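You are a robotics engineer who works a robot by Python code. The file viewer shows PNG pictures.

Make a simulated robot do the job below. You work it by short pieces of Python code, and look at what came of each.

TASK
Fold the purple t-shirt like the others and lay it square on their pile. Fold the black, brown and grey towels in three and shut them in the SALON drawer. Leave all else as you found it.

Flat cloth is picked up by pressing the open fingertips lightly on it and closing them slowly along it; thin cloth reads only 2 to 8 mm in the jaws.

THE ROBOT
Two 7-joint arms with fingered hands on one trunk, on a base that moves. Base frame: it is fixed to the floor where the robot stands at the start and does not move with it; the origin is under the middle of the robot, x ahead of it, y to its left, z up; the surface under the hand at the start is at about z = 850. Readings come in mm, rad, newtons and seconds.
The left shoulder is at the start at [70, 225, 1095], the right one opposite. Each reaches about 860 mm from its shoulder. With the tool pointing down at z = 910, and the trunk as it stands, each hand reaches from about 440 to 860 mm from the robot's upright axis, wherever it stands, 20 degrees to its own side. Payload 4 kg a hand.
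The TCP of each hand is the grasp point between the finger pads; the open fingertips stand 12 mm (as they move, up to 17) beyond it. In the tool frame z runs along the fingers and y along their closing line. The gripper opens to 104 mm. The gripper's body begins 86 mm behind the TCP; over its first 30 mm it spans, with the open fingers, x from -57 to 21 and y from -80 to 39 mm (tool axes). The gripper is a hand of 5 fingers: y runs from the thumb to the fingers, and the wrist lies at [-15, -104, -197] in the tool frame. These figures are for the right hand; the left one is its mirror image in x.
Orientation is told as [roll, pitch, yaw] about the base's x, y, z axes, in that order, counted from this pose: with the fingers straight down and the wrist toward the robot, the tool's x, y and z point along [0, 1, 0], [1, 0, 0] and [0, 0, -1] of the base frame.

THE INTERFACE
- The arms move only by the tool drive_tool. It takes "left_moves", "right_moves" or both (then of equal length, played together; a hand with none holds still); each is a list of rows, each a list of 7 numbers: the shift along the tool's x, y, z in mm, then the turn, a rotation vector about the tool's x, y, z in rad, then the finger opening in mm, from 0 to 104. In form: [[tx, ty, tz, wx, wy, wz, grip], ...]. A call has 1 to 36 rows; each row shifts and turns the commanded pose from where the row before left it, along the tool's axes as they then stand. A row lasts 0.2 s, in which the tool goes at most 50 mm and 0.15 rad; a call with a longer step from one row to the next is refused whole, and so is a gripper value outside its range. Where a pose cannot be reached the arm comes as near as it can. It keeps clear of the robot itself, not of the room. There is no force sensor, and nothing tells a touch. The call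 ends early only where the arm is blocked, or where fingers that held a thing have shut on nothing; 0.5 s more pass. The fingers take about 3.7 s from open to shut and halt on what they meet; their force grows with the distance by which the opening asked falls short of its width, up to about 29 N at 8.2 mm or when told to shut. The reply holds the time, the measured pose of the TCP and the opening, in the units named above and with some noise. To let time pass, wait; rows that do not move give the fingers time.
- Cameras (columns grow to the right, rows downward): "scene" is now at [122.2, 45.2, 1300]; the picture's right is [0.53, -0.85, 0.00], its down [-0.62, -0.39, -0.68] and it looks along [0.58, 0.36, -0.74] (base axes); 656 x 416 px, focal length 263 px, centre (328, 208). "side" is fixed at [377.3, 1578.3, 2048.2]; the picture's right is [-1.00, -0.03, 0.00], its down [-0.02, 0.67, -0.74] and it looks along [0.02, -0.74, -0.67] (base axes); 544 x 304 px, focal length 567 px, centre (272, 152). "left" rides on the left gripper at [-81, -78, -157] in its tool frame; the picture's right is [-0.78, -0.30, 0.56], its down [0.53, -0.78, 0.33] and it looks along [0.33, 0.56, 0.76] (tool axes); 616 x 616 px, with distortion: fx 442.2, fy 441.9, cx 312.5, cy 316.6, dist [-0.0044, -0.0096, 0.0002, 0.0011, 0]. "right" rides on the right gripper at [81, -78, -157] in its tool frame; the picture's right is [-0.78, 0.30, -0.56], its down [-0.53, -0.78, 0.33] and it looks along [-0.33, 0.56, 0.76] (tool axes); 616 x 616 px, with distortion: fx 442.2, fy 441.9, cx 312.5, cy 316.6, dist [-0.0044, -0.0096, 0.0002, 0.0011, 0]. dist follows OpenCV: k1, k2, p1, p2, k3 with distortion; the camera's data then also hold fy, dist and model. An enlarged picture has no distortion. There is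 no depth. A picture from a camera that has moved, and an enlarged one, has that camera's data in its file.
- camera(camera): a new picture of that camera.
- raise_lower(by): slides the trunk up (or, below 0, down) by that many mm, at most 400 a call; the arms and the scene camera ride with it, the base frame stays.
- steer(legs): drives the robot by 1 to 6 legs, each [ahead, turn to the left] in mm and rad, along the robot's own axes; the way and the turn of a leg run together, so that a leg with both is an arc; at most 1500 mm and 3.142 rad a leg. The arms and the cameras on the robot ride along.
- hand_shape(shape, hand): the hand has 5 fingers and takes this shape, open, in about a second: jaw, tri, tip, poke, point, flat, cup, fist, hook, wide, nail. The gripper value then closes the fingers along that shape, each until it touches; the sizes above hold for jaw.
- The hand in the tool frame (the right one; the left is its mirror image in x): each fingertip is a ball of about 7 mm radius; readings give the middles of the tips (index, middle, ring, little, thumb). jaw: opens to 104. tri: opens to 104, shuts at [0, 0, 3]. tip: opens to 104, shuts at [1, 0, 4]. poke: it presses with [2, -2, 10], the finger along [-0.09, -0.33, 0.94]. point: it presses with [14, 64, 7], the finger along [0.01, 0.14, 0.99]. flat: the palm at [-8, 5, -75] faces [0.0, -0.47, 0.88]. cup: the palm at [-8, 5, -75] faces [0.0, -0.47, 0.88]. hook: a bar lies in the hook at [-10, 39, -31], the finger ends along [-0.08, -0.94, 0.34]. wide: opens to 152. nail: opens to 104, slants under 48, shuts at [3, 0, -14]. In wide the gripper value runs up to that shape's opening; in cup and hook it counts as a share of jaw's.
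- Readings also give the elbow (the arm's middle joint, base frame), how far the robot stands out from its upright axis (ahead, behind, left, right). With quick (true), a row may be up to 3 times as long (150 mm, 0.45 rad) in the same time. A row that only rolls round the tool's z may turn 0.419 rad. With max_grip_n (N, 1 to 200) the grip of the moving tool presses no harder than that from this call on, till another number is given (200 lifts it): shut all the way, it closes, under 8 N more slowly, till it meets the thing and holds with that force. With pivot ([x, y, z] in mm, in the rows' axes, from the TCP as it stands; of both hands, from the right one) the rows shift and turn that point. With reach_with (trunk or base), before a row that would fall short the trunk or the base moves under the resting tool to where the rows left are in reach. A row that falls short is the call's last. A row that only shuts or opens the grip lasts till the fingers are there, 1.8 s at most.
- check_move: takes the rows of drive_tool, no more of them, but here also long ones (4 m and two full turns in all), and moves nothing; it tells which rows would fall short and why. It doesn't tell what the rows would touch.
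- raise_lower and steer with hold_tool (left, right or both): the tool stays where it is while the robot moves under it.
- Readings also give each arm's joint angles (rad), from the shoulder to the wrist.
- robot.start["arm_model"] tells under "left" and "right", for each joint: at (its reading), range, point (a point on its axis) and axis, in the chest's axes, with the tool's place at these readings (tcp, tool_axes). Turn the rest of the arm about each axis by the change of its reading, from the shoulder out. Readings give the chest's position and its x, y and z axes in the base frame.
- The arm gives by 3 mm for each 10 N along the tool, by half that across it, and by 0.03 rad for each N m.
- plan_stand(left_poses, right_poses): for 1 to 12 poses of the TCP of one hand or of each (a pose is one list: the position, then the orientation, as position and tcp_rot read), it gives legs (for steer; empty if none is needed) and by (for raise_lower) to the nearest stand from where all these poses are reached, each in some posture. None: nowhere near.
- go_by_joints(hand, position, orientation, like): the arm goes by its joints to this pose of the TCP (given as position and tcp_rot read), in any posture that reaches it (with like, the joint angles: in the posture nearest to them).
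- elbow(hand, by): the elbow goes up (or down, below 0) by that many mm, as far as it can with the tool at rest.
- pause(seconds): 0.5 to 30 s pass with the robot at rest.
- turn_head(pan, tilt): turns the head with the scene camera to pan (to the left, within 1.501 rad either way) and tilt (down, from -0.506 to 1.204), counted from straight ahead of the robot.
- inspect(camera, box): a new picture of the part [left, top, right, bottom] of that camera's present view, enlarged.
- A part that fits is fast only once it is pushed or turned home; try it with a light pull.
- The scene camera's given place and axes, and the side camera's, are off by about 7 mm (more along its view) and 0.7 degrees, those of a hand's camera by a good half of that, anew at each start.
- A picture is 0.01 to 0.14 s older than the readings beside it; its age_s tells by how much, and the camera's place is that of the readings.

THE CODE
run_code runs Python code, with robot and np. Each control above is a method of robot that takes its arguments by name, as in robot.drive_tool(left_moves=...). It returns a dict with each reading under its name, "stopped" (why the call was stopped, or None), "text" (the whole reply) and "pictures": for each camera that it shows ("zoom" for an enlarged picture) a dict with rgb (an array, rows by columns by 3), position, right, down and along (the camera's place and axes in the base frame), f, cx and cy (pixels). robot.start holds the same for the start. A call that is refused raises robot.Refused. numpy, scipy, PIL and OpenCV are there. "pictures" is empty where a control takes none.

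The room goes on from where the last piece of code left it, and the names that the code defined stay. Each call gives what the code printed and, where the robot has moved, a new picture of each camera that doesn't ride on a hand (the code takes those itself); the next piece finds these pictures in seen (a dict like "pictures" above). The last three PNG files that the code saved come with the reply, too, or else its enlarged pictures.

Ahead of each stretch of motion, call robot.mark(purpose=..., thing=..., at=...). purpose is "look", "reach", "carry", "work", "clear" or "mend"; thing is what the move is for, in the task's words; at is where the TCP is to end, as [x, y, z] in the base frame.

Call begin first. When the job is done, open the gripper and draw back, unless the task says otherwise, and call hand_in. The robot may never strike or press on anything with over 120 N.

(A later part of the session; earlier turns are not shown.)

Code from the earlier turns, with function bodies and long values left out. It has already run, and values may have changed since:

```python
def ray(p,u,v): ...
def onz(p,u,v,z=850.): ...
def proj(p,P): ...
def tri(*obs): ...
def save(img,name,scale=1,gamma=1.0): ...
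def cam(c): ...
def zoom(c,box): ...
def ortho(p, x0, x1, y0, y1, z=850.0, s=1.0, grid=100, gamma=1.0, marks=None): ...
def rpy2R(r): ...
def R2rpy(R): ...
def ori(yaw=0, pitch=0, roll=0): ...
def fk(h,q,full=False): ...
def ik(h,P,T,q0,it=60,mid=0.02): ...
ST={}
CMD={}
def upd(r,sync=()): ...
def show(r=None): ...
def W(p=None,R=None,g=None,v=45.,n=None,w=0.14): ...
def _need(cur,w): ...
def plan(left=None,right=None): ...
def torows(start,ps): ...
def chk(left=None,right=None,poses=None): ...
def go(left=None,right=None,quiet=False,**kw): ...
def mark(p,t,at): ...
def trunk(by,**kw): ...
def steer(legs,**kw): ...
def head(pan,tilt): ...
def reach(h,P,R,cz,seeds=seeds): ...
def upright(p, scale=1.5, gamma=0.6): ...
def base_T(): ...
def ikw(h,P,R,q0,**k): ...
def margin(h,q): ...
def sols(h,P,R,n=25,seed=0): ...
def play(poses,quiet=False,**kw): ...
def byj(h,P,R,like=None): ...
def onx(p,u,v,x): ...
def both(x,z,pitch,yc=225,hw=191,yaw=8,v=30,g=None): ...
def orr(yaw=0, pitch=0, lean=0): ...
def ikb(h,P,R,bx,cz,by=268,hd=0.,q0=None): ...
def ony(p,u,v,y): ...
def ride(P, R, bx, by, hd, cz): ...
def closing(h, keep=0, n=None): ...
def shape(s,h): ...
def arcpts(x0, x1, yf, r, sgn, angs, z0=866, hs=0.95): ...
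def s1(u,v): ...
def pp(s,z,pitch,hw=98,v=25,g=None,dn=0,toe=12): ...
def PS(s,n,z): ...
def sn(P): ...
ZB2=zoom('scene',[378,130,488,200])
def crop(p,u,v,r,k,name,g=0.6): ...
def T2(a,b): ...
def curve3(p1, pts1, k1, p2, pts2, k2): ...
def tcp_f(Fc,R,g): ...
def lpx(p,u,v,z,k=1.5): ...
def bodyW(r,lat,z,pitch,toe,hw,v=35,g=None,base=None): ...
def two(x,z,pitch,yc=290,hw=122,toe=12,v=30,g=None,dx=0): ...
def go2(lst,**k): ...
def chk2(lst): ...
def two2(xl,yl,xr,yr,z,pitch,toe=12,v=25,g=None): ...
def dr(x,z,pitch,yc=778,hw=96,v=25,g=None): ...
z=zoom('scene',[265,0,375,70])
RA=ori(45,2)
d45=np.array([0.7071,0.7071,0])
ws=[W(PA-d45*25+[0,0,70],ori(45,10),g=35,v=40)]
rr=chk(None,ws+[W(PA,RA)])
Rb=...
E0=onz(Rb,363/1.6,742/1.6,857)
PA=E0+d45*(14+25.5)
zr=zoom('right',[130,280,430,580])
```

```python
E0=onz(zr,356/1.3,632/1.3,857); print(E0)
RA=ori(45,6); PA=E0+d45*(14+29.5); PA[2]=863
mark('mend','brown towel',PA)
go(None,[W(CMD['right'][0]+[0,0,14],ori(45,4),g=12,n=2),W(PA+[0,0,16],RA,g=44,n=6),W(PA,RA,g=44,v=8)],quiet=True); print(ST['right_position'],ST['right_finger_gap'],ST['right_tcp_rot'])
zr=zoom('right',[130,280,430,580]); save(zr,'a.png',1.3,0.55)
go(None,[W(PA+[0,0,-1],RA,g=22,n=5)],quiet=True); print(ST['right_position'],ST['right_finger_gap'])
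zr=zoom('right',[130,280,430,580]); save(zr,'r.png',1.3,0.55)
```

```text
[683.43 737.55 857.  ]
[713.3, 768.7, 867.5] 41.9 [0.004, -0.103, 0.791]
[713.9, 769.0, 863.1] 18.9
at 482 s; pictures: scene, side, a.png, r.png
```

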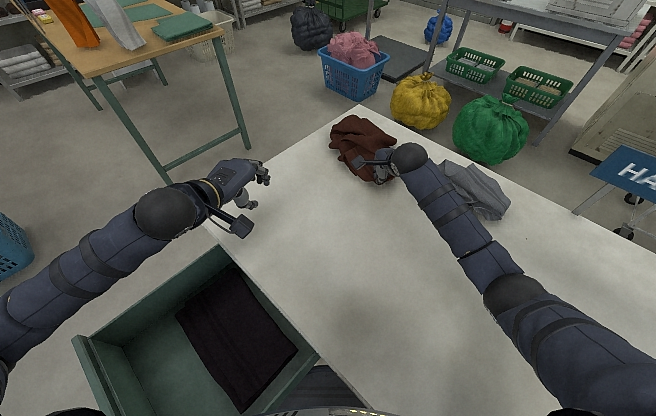

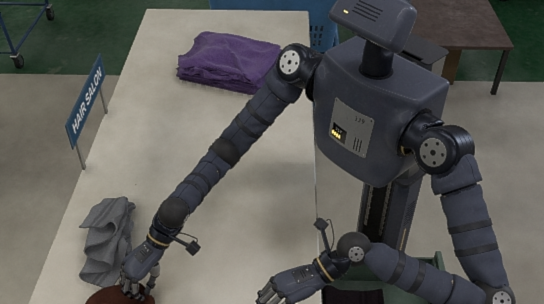

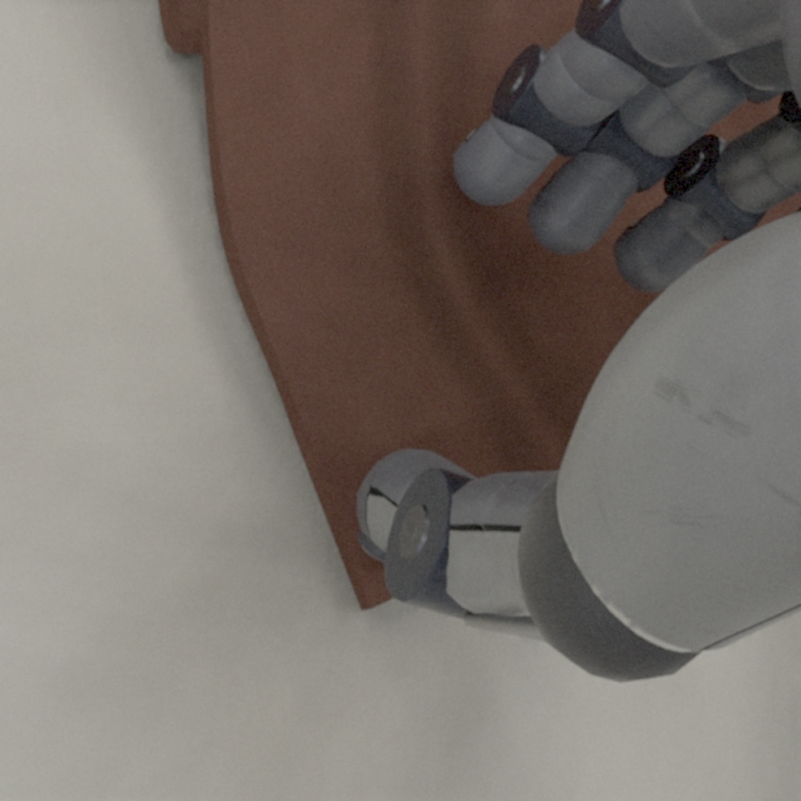

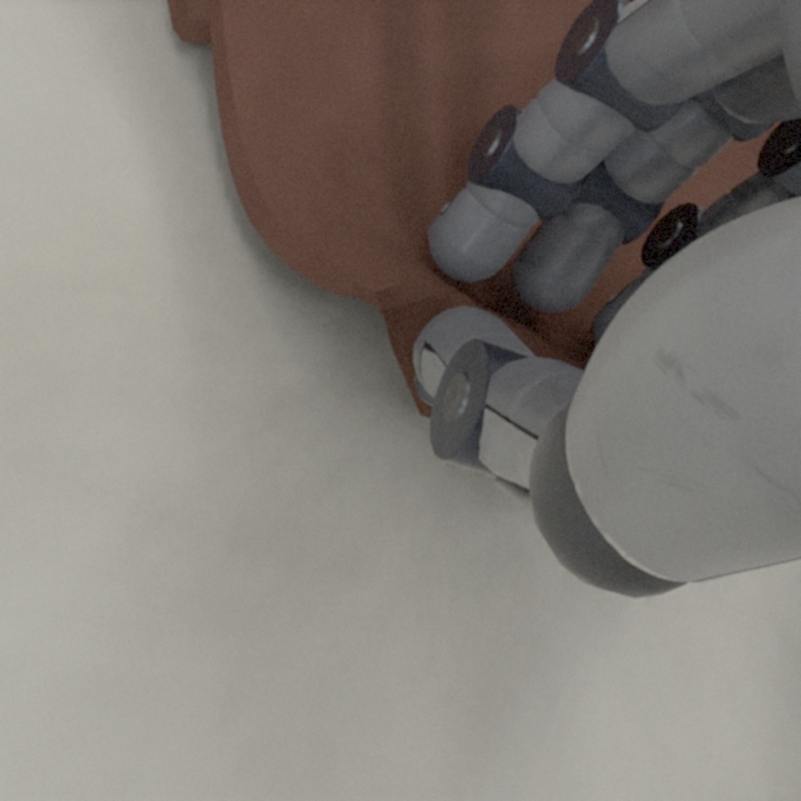

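```python
go(None,[W(PA+[0,0,-0.5],RA,g=0,n=4),W(n=4)])
print(ST['right_fingertips'])
zr=zoom('right',[130,280,430,580]); save(zr,'r.png',1.3,0.55)
```

```text
left [396.3 878.  979.6] rpy [  0.11 -23.89  22.69] gap 36.8 q [0.422, 0.853, -0.649, 2.29, 0.356, -1.042, 0.705] elbow [-63.0, 877.0, 1026.0]
right [713.7 769.7 865.3] rpy [ 0.11 -6.19 45.38] gap 0.0 q [0.642, 0.305, -0.59, 1.457, 0.222, -1.187, 0.531] elbow [546.0, 381.0, 981.0]
t 484.9 base [129.4, 416.5, 0.767] chest [130.8, 418.4, 1225.5]
[[7.1, 4.9, 4.9], [-13.0, 3.2, 5.6], [-28.5, -0.7, 1.6], [-43.2, 1.9, -11.7], [-2.4, 3.0, 1.6]]
at 485 s; pictures: scene, side, r.png
```

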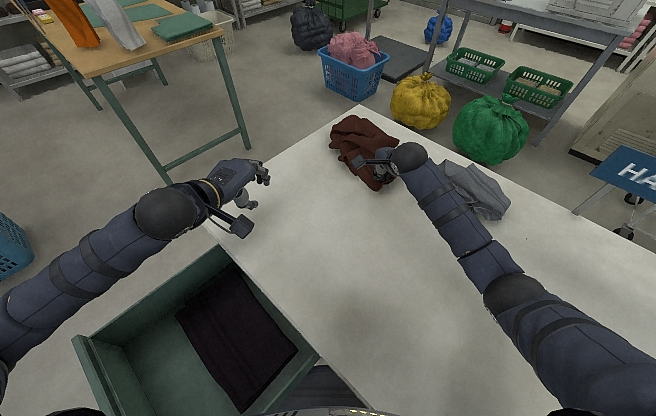

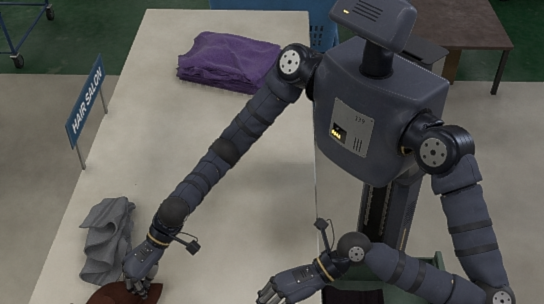

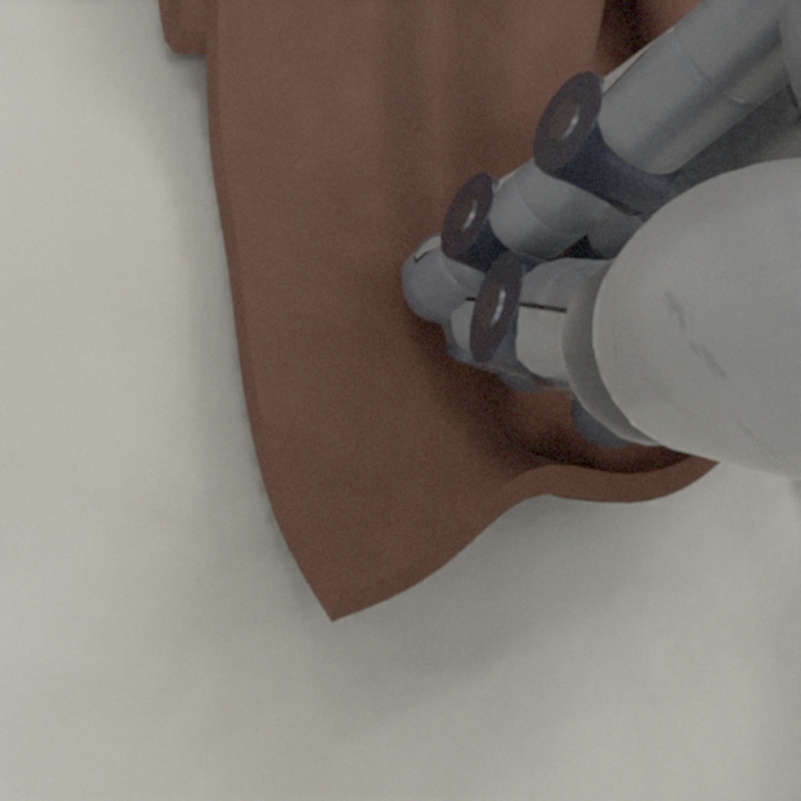

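```python
def lvl(g): return float(np.degrees(np.arcsin(2.4/(g+15))))
def pinch_ws(P,yaw,g,z=860.5,keep=0,extra=0):
    P=np.array([P[0],P[1],z]); d=np.array([np.cos(np.radians(yaw)),np.sin(np.radians(yaw)),0]); out=[]
    n=max(3,int(round(g/5.6)))
    for i in range(1,n+1):
        gi=g*(1-i/n); out.append(W(P+keep*d*(g-gi)/2*min(1,1),ori(yaw,lvl(max(gi,6))+extra),g=gi,n=1))
    return out+[W(n=4)]
mark('mend','brown towel',PA)
go(None,[W(CMD['right'][0]+[0,0,15],ori(45,4),g=12,n=2),W(PA+[0,0,22],ori(45,lvl(48)),g=48,n=7)],quiet=True)
zr=zoom('right',[110,260,450,600]); save(zr,'a.png',1.3,0.55)
```

```text
at 487 s; pictures: scene, side, a.png
```

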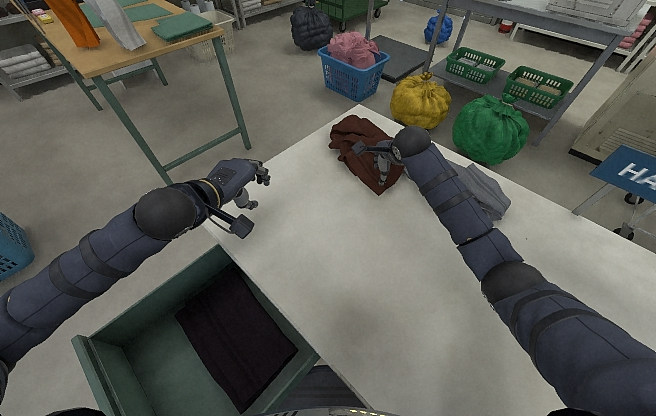

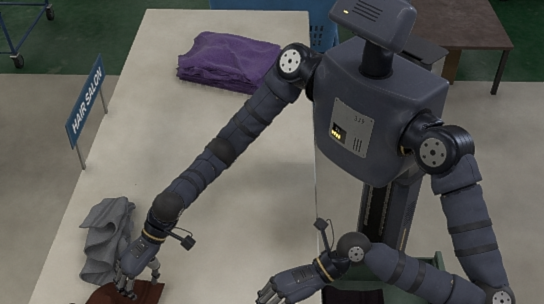

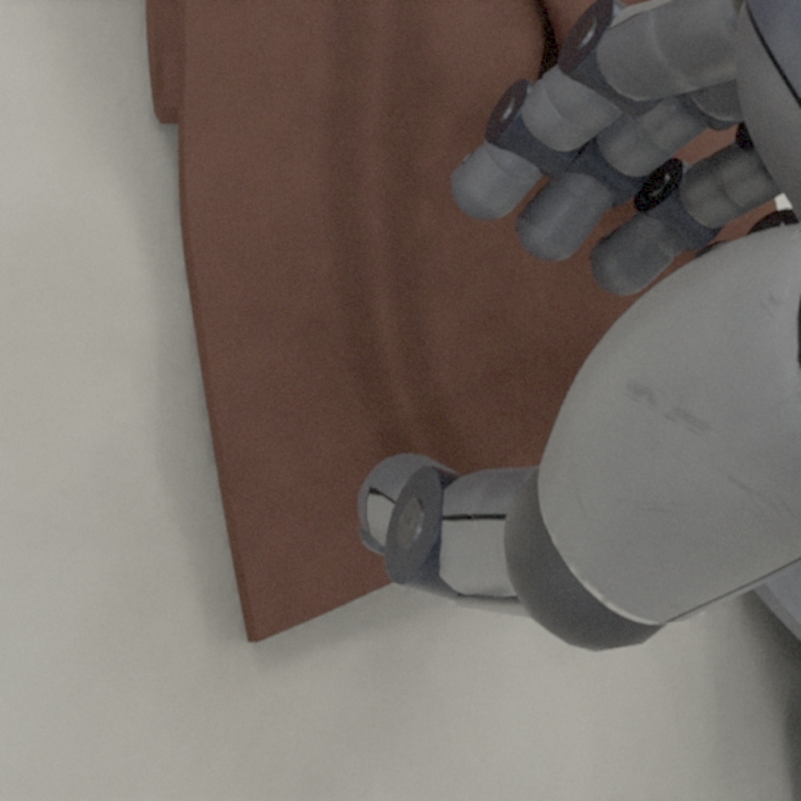

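```python
E0=onz(zr,252/1.3,640/1.3,857); print(E0)
PA=E0+d45*(14+31.5); PA[2]=860.5
go(None,[W(PA+[0,0,10],ori(45,lvl(48)),g=48,v=12),W(PA,ori(45,lvl(48)),g=48,v=6),W(n=1)],quiet=True); print(ST['right_position'],ST['right_finger_gap'],ST['right_tcp_rot'],ST['right_fingertips'])
ws=pinch_ws(PA,45,48)
go(None,ws[:5],quiet=True); print(ST['right_position'],ST['right_finger_gap'],ST['right_fingertips'])
zr=zoom('right',[130,280,430,580]); save(zr,'r.png',1.3,0.55)
```

```text
[669.31 731.74 857.  ]
[701.0, 765.0, 865.2] 47.4 [0.003, -0.035, 0.785] [[5.9, 30.8, 4.4], [-10.8, 30.5, 3.5], [-27.6, 31.2, -0.2], [-42.5, 34.3, -11.6], [-1.7, -31.0, 3.9]]
[701.8, 765.4, 863.1] 16.6 [[6.2, 13.7, 3.1], [-11.5, 13.8, 3.5], [-28.4, 11.7, 1.3], [-42.0, 13.8, -12.0], [0.2, -4.0, -1.3]]
at 490 s; pictures: scene, side, r.png
```

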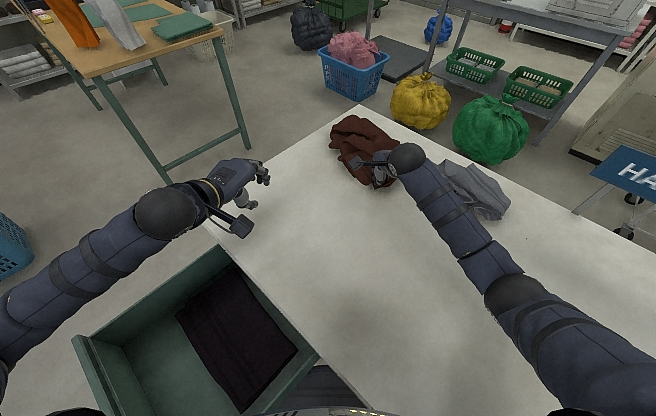

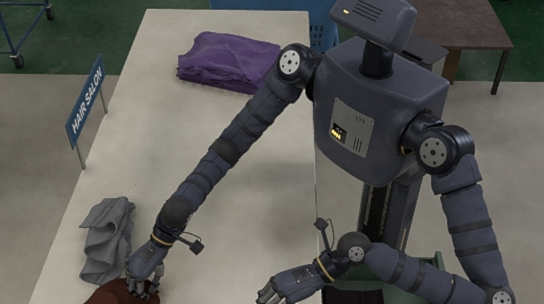

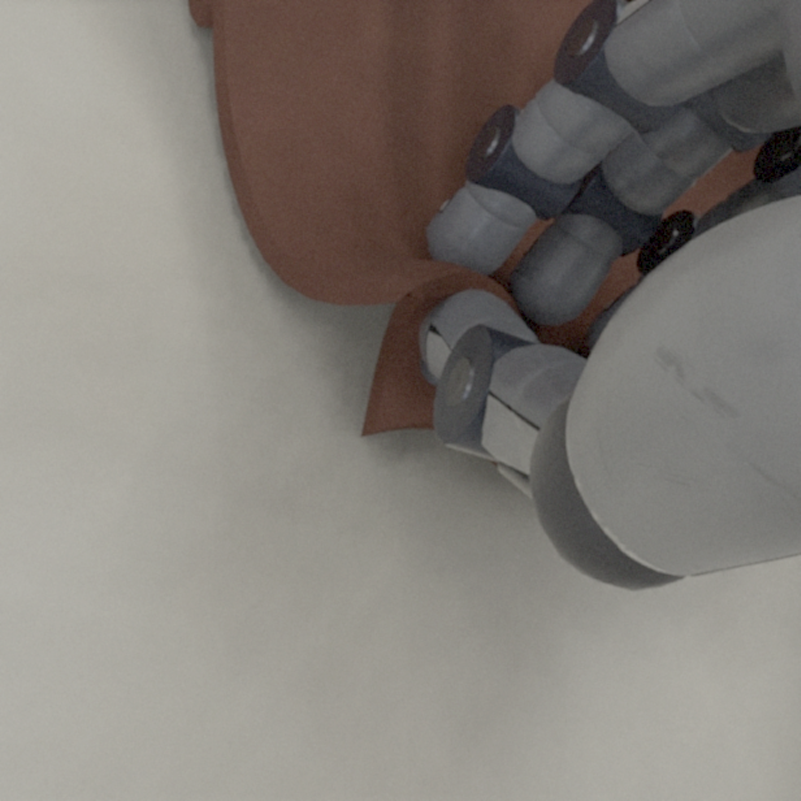

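```python
go(None,[W(PA+[0,0,-0.5],ori(45,7),g=0,n=4),W(n=3)],max_grip_n=10)
print(ST['right_fingertips'])
zr=zoom('right',[130,280,430,580]); save(zr,'r.png',1.3,0.55)
```

```text
left [396.2 877.8 979.9] rpy [  0.17 -24.01  22.69] gap 36.8 q [0.424, 0.853, -0.649, 2.292, 0.356, -1.044, 0.705] elbow [-63.0, 878.0, 1026.0]
right [700.9 764.7 863.4] rpy [ 0.   -7.1  45.09] gap 11.4 q [0.609, 0.321, -0.609, 1.517, 0.192, -1.196, 0.576] elbow [543.0, 372.0, 975.0]
t 492.1 base [129.3, 416.5, 0.767] chest [130.6, 418.1, 1225.3]
[[5.8, 10.9, 3.4], [-10.6, 12.1, 3.0], [-28.3, 7.8, 0.3], [-41.4, 9.8, -12.0], [0.7, -6.5, 0.6]]
at 492 s; pictures: scene, side, r.png
```

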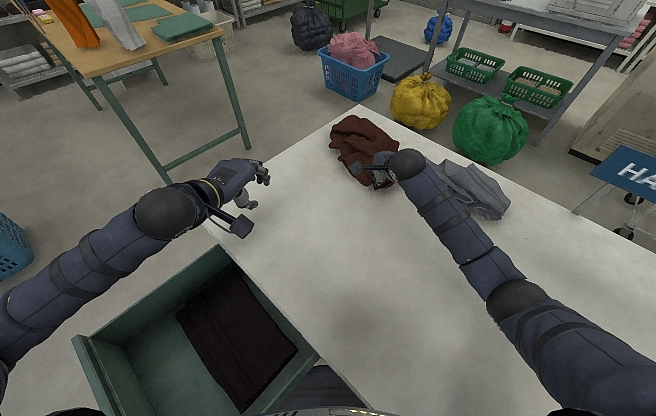

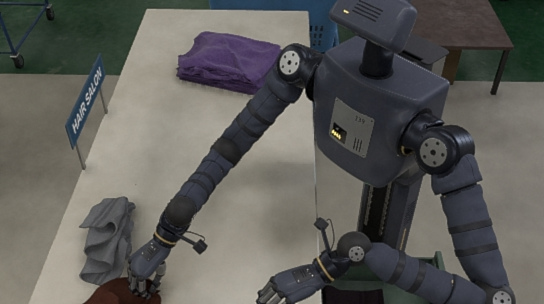

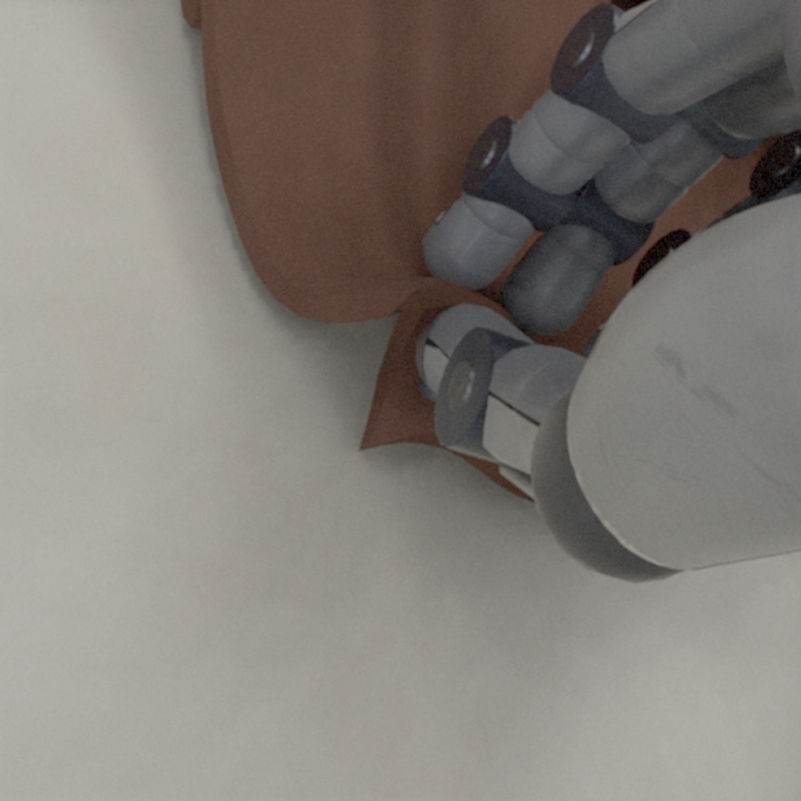

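```python
mark('carry','brown towel',[680,735,930])
go(None,[W(PA+[0,0,14],ori(45,7),v=5),W(PA+[-10,-15,55],ori(45,12),v=14)])
print(ST['right_fingertips'])
zr=zoom('right',[60,230,446,616]); save(zr,'r.png',1.4,0.55)
```

```text
left [396.8 878.2 979.6] rpy [  0.11 -23.89  22.69] gap 36.8 q [0.424, 0.853, -0.649, 2.292, 0.358, -1.044, 0.705] elbow [-63.0, 878.0, 1026.0]
right [691.6 749.5 915.5] rpy [ -0.11 -11.8   45.09] gap 9.4 q [0.583, 0.37, -0.579, 1.724, 0.168, -1.286, 0.6] elbow [547.0, 354.0, 974.0]
t 494.0 base [129.3, 416.5, 0.767] chest [131.3, 418.6, 1225.3]
[[6.1, 12.0, 2.8], [-11.1, 11.8, 3.9], [-27.2, 7.0, 0.2], [-41.4, 9.8, -12.0], [1.7, -4.7, 0.5]]
at 494 s; pictures: scene, side, r.png
```

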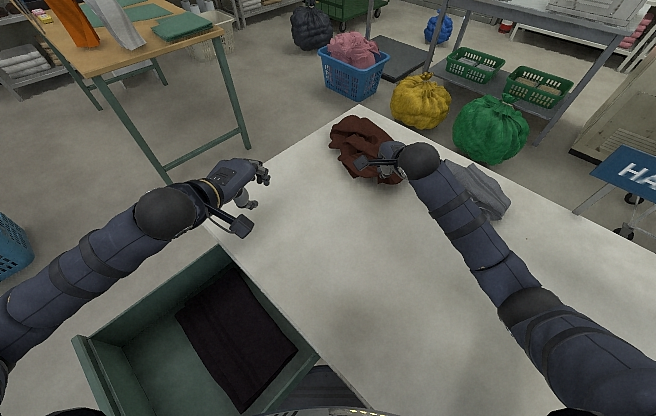

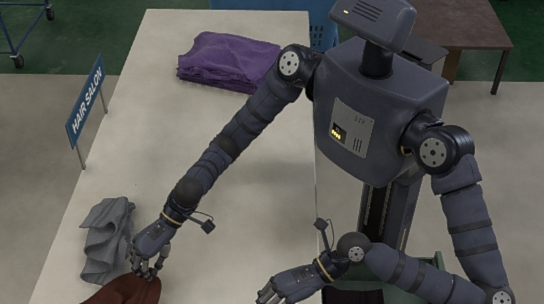

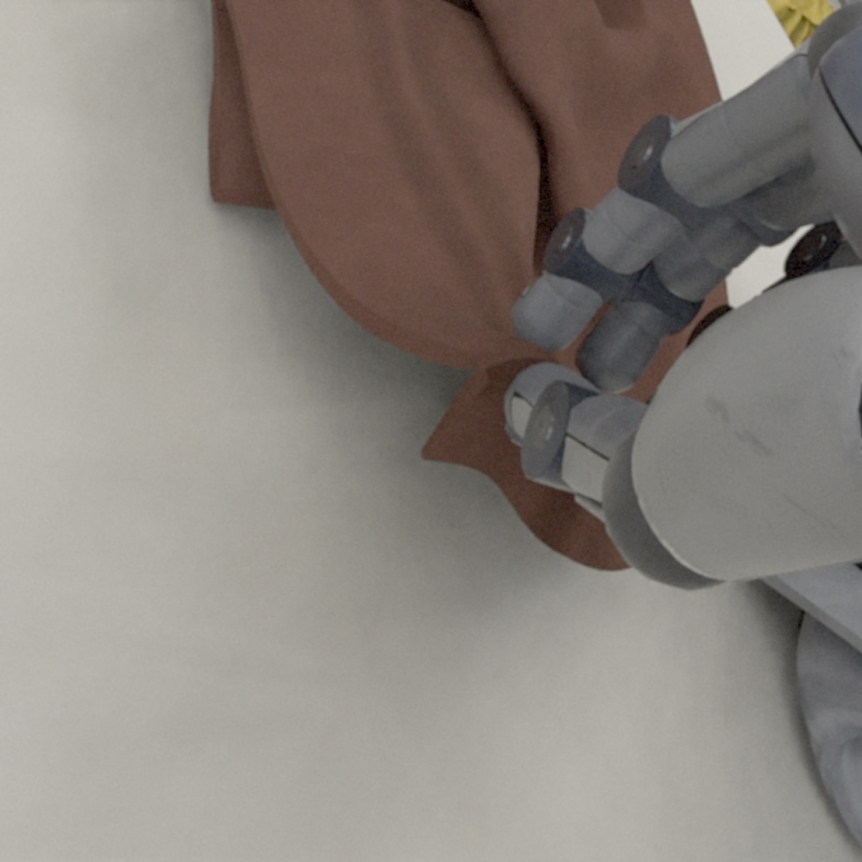

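```python
mark('carry','brown towel',[600,560,950])
ws=[W([660,680,970],ori(48,20),v=22),W([610,560,960],ori(48,24),v=24)]
rr=chk(None,ws); go(None,ws)
print(ST['right_fingertips'])
z=zoom('scene',[280,100,480,250]); save(z,'a.png',2,0.55)
save(ortho(z,450,980,480,1090,z=858,s=1.6,grid=50,gamma=0.55),'b.png')
zr=zoom('right',[60,230,446,616]); save(zr,'r.png',1.2,0.55)
```

```text
check 11 rows: every row is in reach
right fingertips at the last pose, as now bent (base frame): [[615.0, 574.0, 962.0], [627.0, 563.0, 962.0], [636.0, 547.0, 964.0], [644.0, 535.0, 975.0], [607.0, 558.0, 958.0]]
left [396.6 878.1 979.8] rpy [  0.17 -23.89  22.69] gap 36.8 q [0.422, 0.853, -0.649, 2.29, 0.354, -1.04, 0.705] elbow [-63.0, 876.9, 1026.0]
right [609.9 560.4 960.6] rpy [  0.11 -24.01  48.07] gap 8.4 q [-0.117, 0.843, -0.257, 2.503, 0.093, -1.138, 0.799] elbow [501.0, 124.0, 1002.0]
t 496.7 base [129.4, 416.5, 0.767] chest [131.2, 418.3, 1226.2]
[[5.8, 11.9, 4.4], [-10.8, 11.5, 3.9], [-27.9, 5.4, -0.1], [-43.2, 8.0, -11.3], [0.9, -5.9, 0.4]]
at 497 s; pictures: scene, side, a.png, b.png, r.png
```

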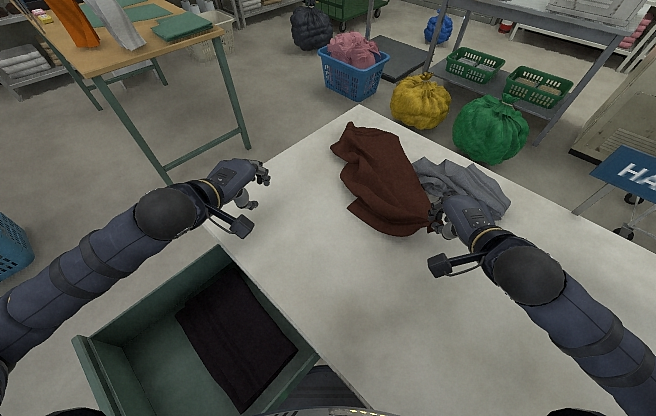

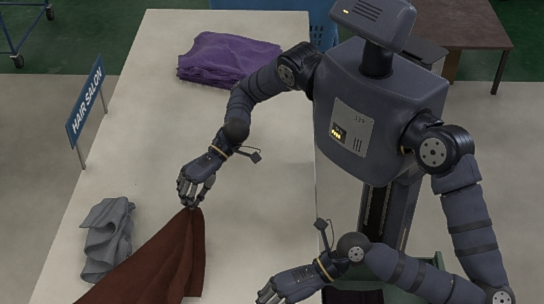

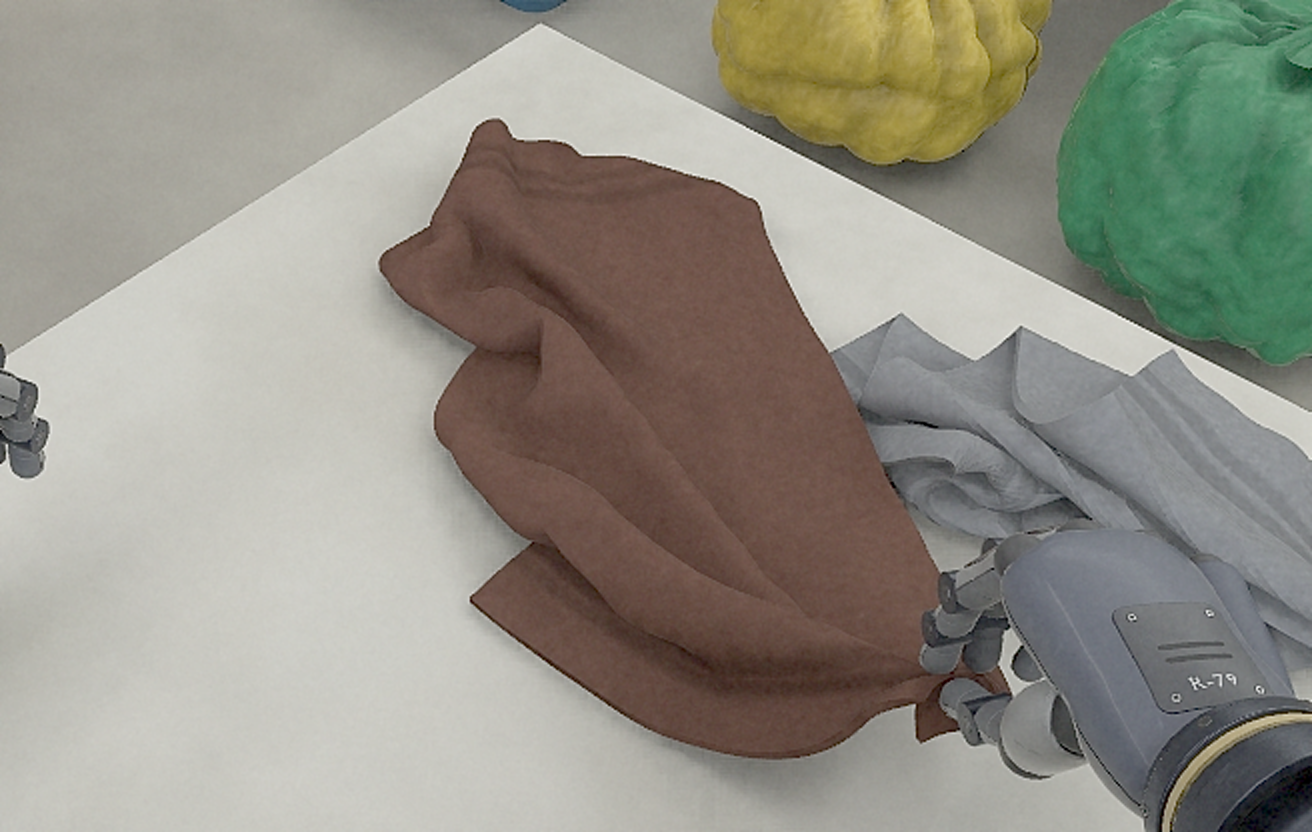

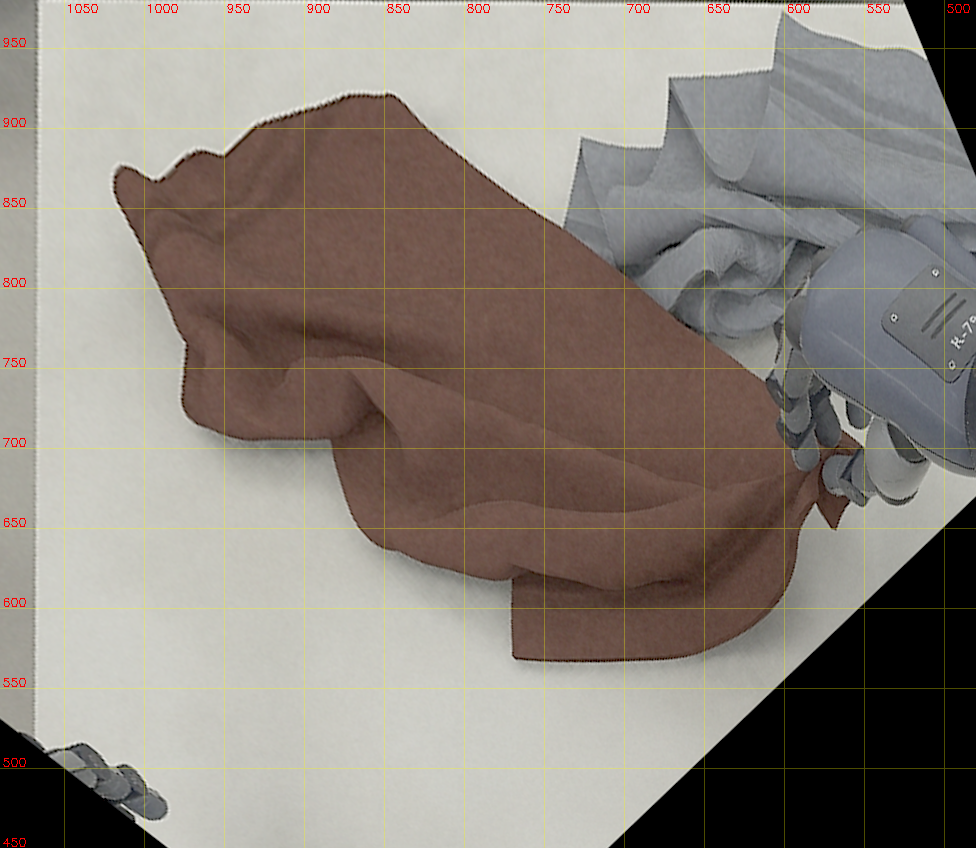

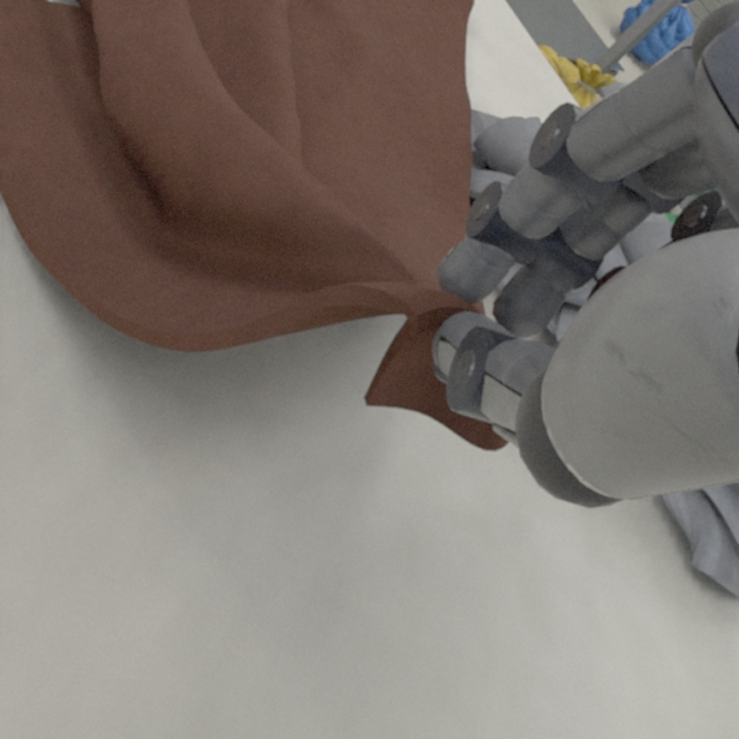

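```python
wl=[W([500,810,985],ori(5,18),g=30,v=35),W([570,752,955],ori(-12,10),g=30,v=30)]
wr=[W([640,590,1000],ori(50,28),v=22),W([672,598,1000],ori(52,28),v=20)]
rr=chk(wl+[W([605,738,863],ori(-18,3))],wr+[W()])
if 'every row' in rr['text']:
    mark('reach','brown towel',[570,752,955])
    go(wl,wr)
    print(ST['right_fingertips'])
    Lb=cam('left'); save(Lb,'l.png',1.5,0.55)
    z=zoom('scene',[280,100,480,250]); save(z,'a.png',2,0.55)
```

```text
check 11 rows: every row is in reach
left fingertips at the last pose, as now bent (base frame): [[628.0, 724.0, 861.0], [632.0, 741.0, 861.0], [638.0, 757.0, 865.0], [645.0, 769.0, 877.0], [579.0, 746.0, 859.0]]
right fingertips at the last pose, as now bent (base frame): [[675.0, 612.0, 1002.0], [688.0, 601.0, 1002.0], [698.0, 586.0, 1004.0], [707.0, 573.0, 1015.0], [669.0, 596.0, 997.0]]
left [569.7 752.1 955.2] rpy [  0.   -10.03 -11.69] gap 30.1 q [0.906, 0.316, -0.995, 1.691, 0.859, -1.1, 0.115] elbow [152.0, 870.0, 1038.0]
right [ 672.6  599.1 1001.2] rpy [  0.11 -28.02  52.2 ] gap 7.8 q [0.126, 0.887, -0.248, 2.328, 0.328, -1.025, 0.686] elbow [545.0, 153.0, 1018.0]
t 499.5 base [129.3, 416.5, 0.767] chest [130.9, 418.7, 1226.1]
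[[5.8, 11.9, 4.4], [-10.8, 11.5, 3.9], [-27.9, 5.4, -0.1], [-43.2, 8.0, -11.3], [0.9, -5.9, 0.4]]
at 500 s; pictures: scene, side, l.png, a.png
```

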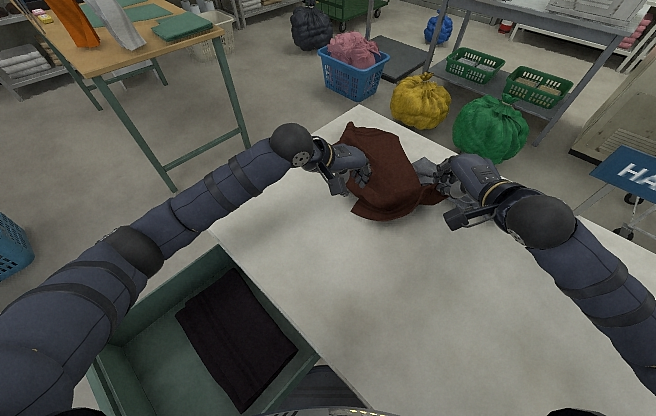

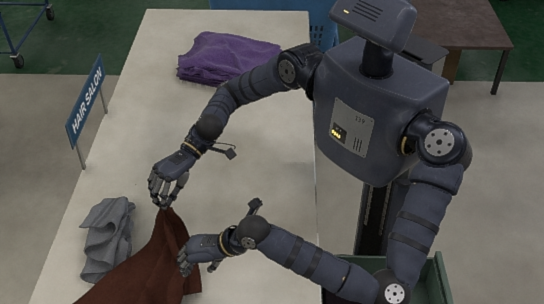

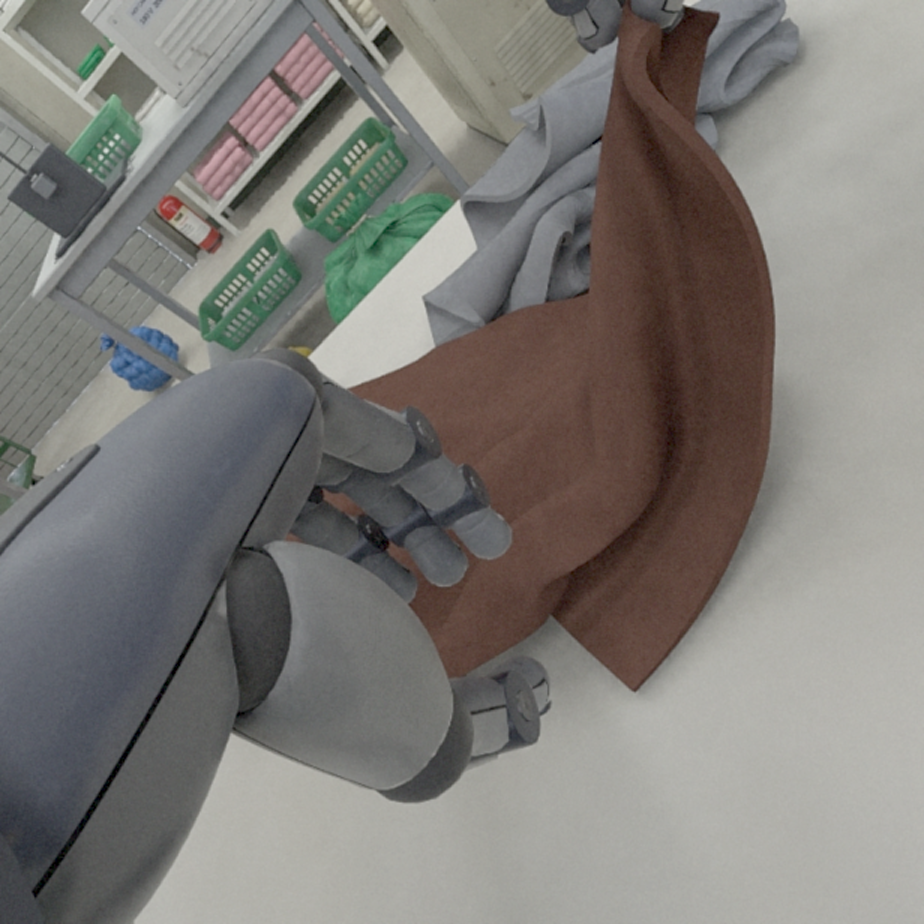

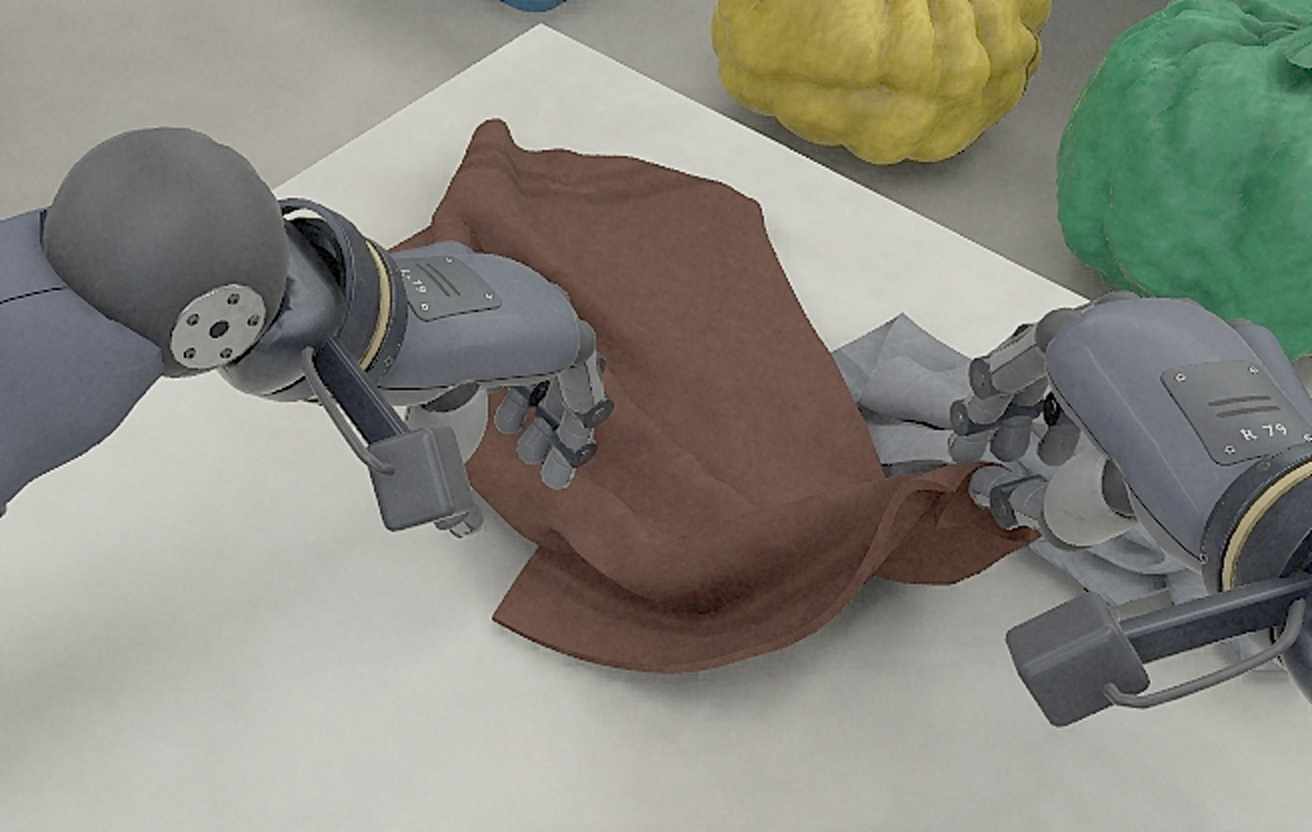

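```python
def hs(psi,down,roll,h='left'):
    # approach along yaw psi, dipped by 'down'; roll=0: fingers above the thumb, 90: fingers on the outer side
    c,s=np.cos(np.radians(down)),np.sin(np.radians(down)); f=np.array([np.cos(np.radians(psi)),np.sin(np.radians(psi)),0]); n=np.array([-f[1],f[0],0]); up=np.array([0,0,1.])
    zz=f*c-up*s; y0=f*s+up*c; sg=1 if h=='left' else -1
    y=y0*np.cos(np.radians(roll))+sg*n*np.sin(np.radians(roll))
    return np.column_stack([np.cross(y,zz),y,zz])
print(np.round(hs(0,60,0)-ori(0,30),3).max())
wl=[W([510,765,975],hs(-5,60,25),g=40,v=30),W([455,745,985],hs(0,38,55),g=50,v=30)]
wr=[W([640,640,1080],ori(50,38),v=24),W([600,690,1195],ori(50,50),v=24)]
rr=chk(wl,wr)
if 'every row' in rr['text']:
    mark('reach','brown towel',[455,745,985])
    go(wl,wr)
    print(ST['right_fingertips'])
    Lb=cam('left'); save(Lb,'l.png',1.5,0.55)
    z=zoom('scene',[260,40,480,250]); save(z,'a.png',2,0.55)
    z2=zoom('side',[90,150,330,304]); save(z2,'b.png',2,0.55)
```

```text
0.0
check 11 rows: every row is in reach
left fingertips at the last pose, as now bent (base frame): [[469.0, 759.0, 997.0], [460.0, 769.0, 986.0], [449.0, 780.0, 978.0], [433.0, 789.0, 977.0], [449.0, 727.0, 974.0]]
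right fingertips at the last pose, as now bent (base frame): [[602.0, 702.0, 1201.0], [615.0, 692.0, 1201.0], [624.0, 676.0, 1200.0], [631.0, 660.0, 1209.0], [598.0, 689.0, 1190.0]]
left [454.  745.4 985.4] rpy [-46.52 -27.1   67.09] gap 49.6 q [-0.075, 0.206, -0.67, 2.327, -0.531, -0.934, 1.286] elbow [-18.0, 664.0, 900.0]
right [ 599.8  691.3 1195. ] rpy [ -0.11 -49.9   50.08] gap 7.2 q [0.682, 0.454, -0.525, 2.47, -0.031, -1.485, 0.661] elbow [578.0, 347.0, 1003.0]
t 502.2 base [129.4, 416.5, 0.767] chest [131.4, 418.8, 1226.1]
[[5.8, 11.9, 4.4], [-11.5, 7.3, 3.3], [-27.9, 5.4, -0.1], [-43.2, 7.7, -11.8], [0.4, -3.5, 0.4]]
at 503 s; pictures: scene, side, l.png, a.png, b.png
```

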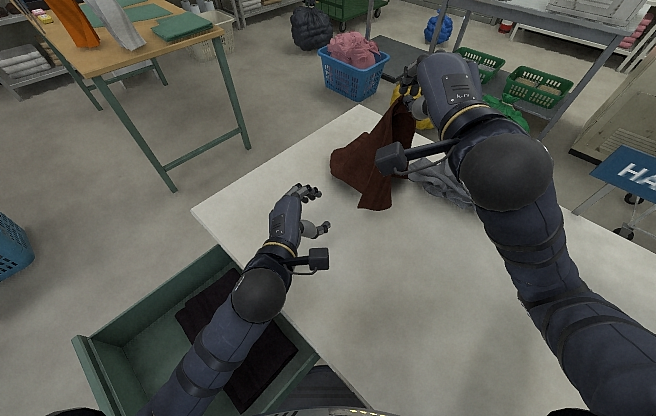

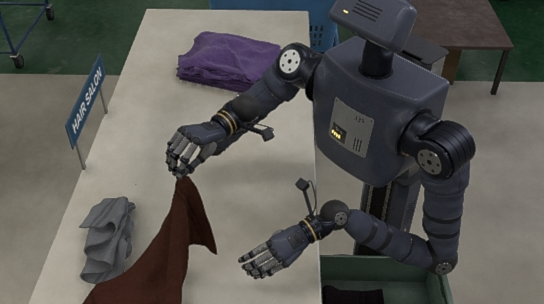

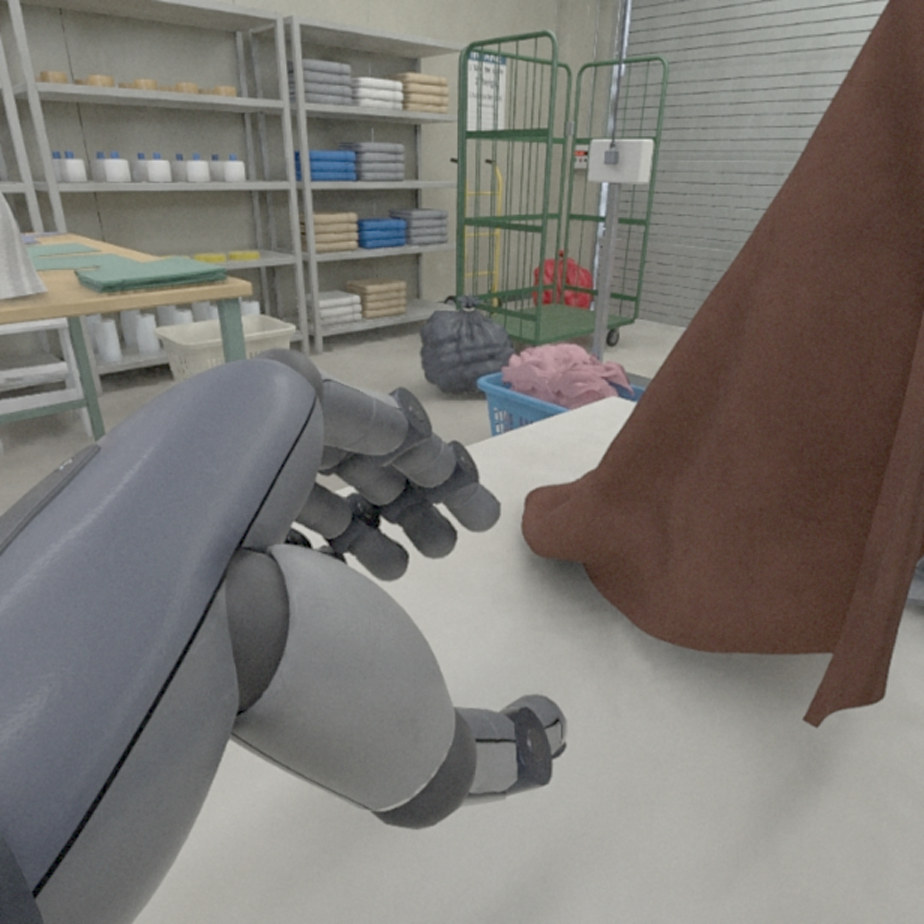

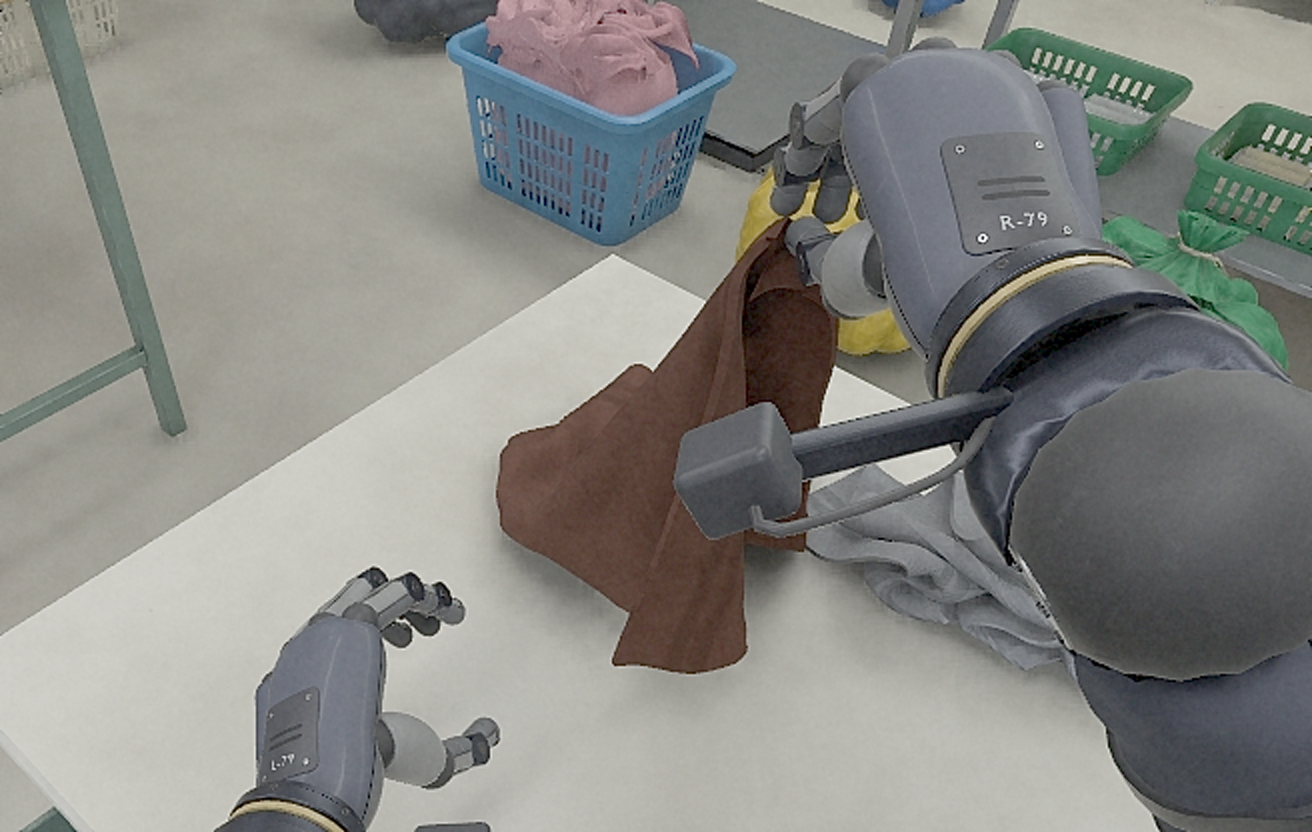

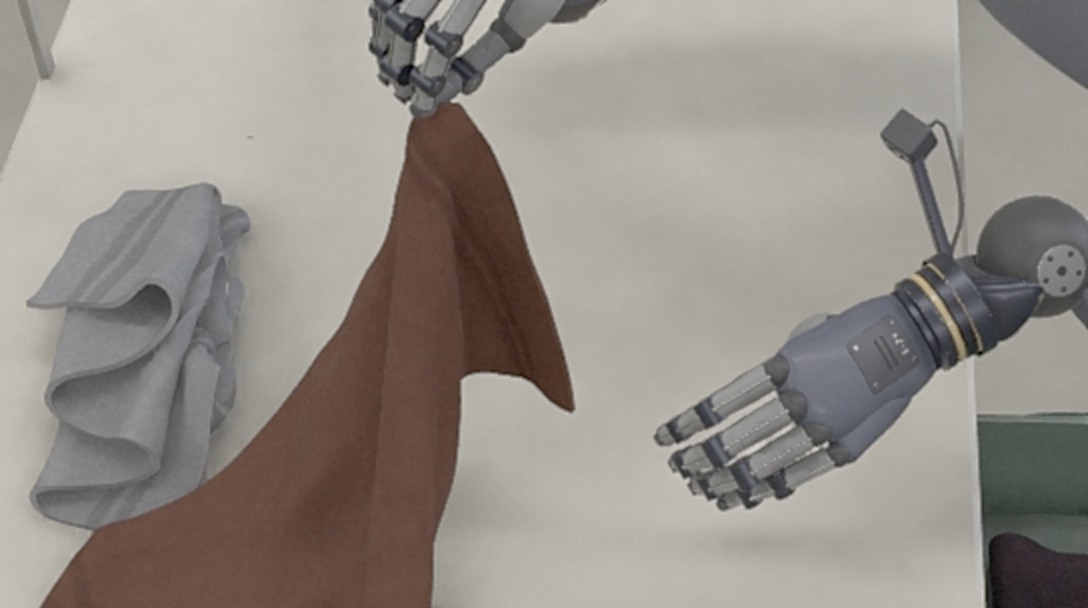

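```python
zl=zoom('left',[470,330,616,500]); save(zl,'l.png',1.5,0.55)
F1=tri((Lb,(812-9)/1.5,(722-6)/1.5),(z,614/2,663/2)); print('F',F1, tri((z,614/2,663/2),(z2,572/2,410/2)))
print('short edge'); curve3(Lb,[(815-9,695-6),(832-9,655-6),(855-9,570-6)],1.5,z,[(613,660),(628,612),(660,530),(690,450),(715,370)],2)
print('long edge'); curve3(Lb,[(835-9,712-6),(860-9,707-6),(884-9,700-6)],1.5,z,[(614,664),(650,668),(690,673),(725,668),(746,650)],2)
```

```text
F (array([513.5 , 682.01, 968.59]), [15.8, 15.8]) (array([538.5 , 712.27, 937.46]), [4.3, 4.3])
short edge
(806, 689) [511.5 682.  976.8] 13.86
(823, 649) [501.7 677.1 995.4] 10.89
(846, 564) [ 485.1  670.2 1025.5] 5.44
long edge
(826, 706) [698.1 698.8 818.1] 0.01
(851, 701) [621.1 677.  888.6] 0.71
(875, 694) [603.6 668.6 911.3] 1.94
at 507 s; pictures: l.png
```

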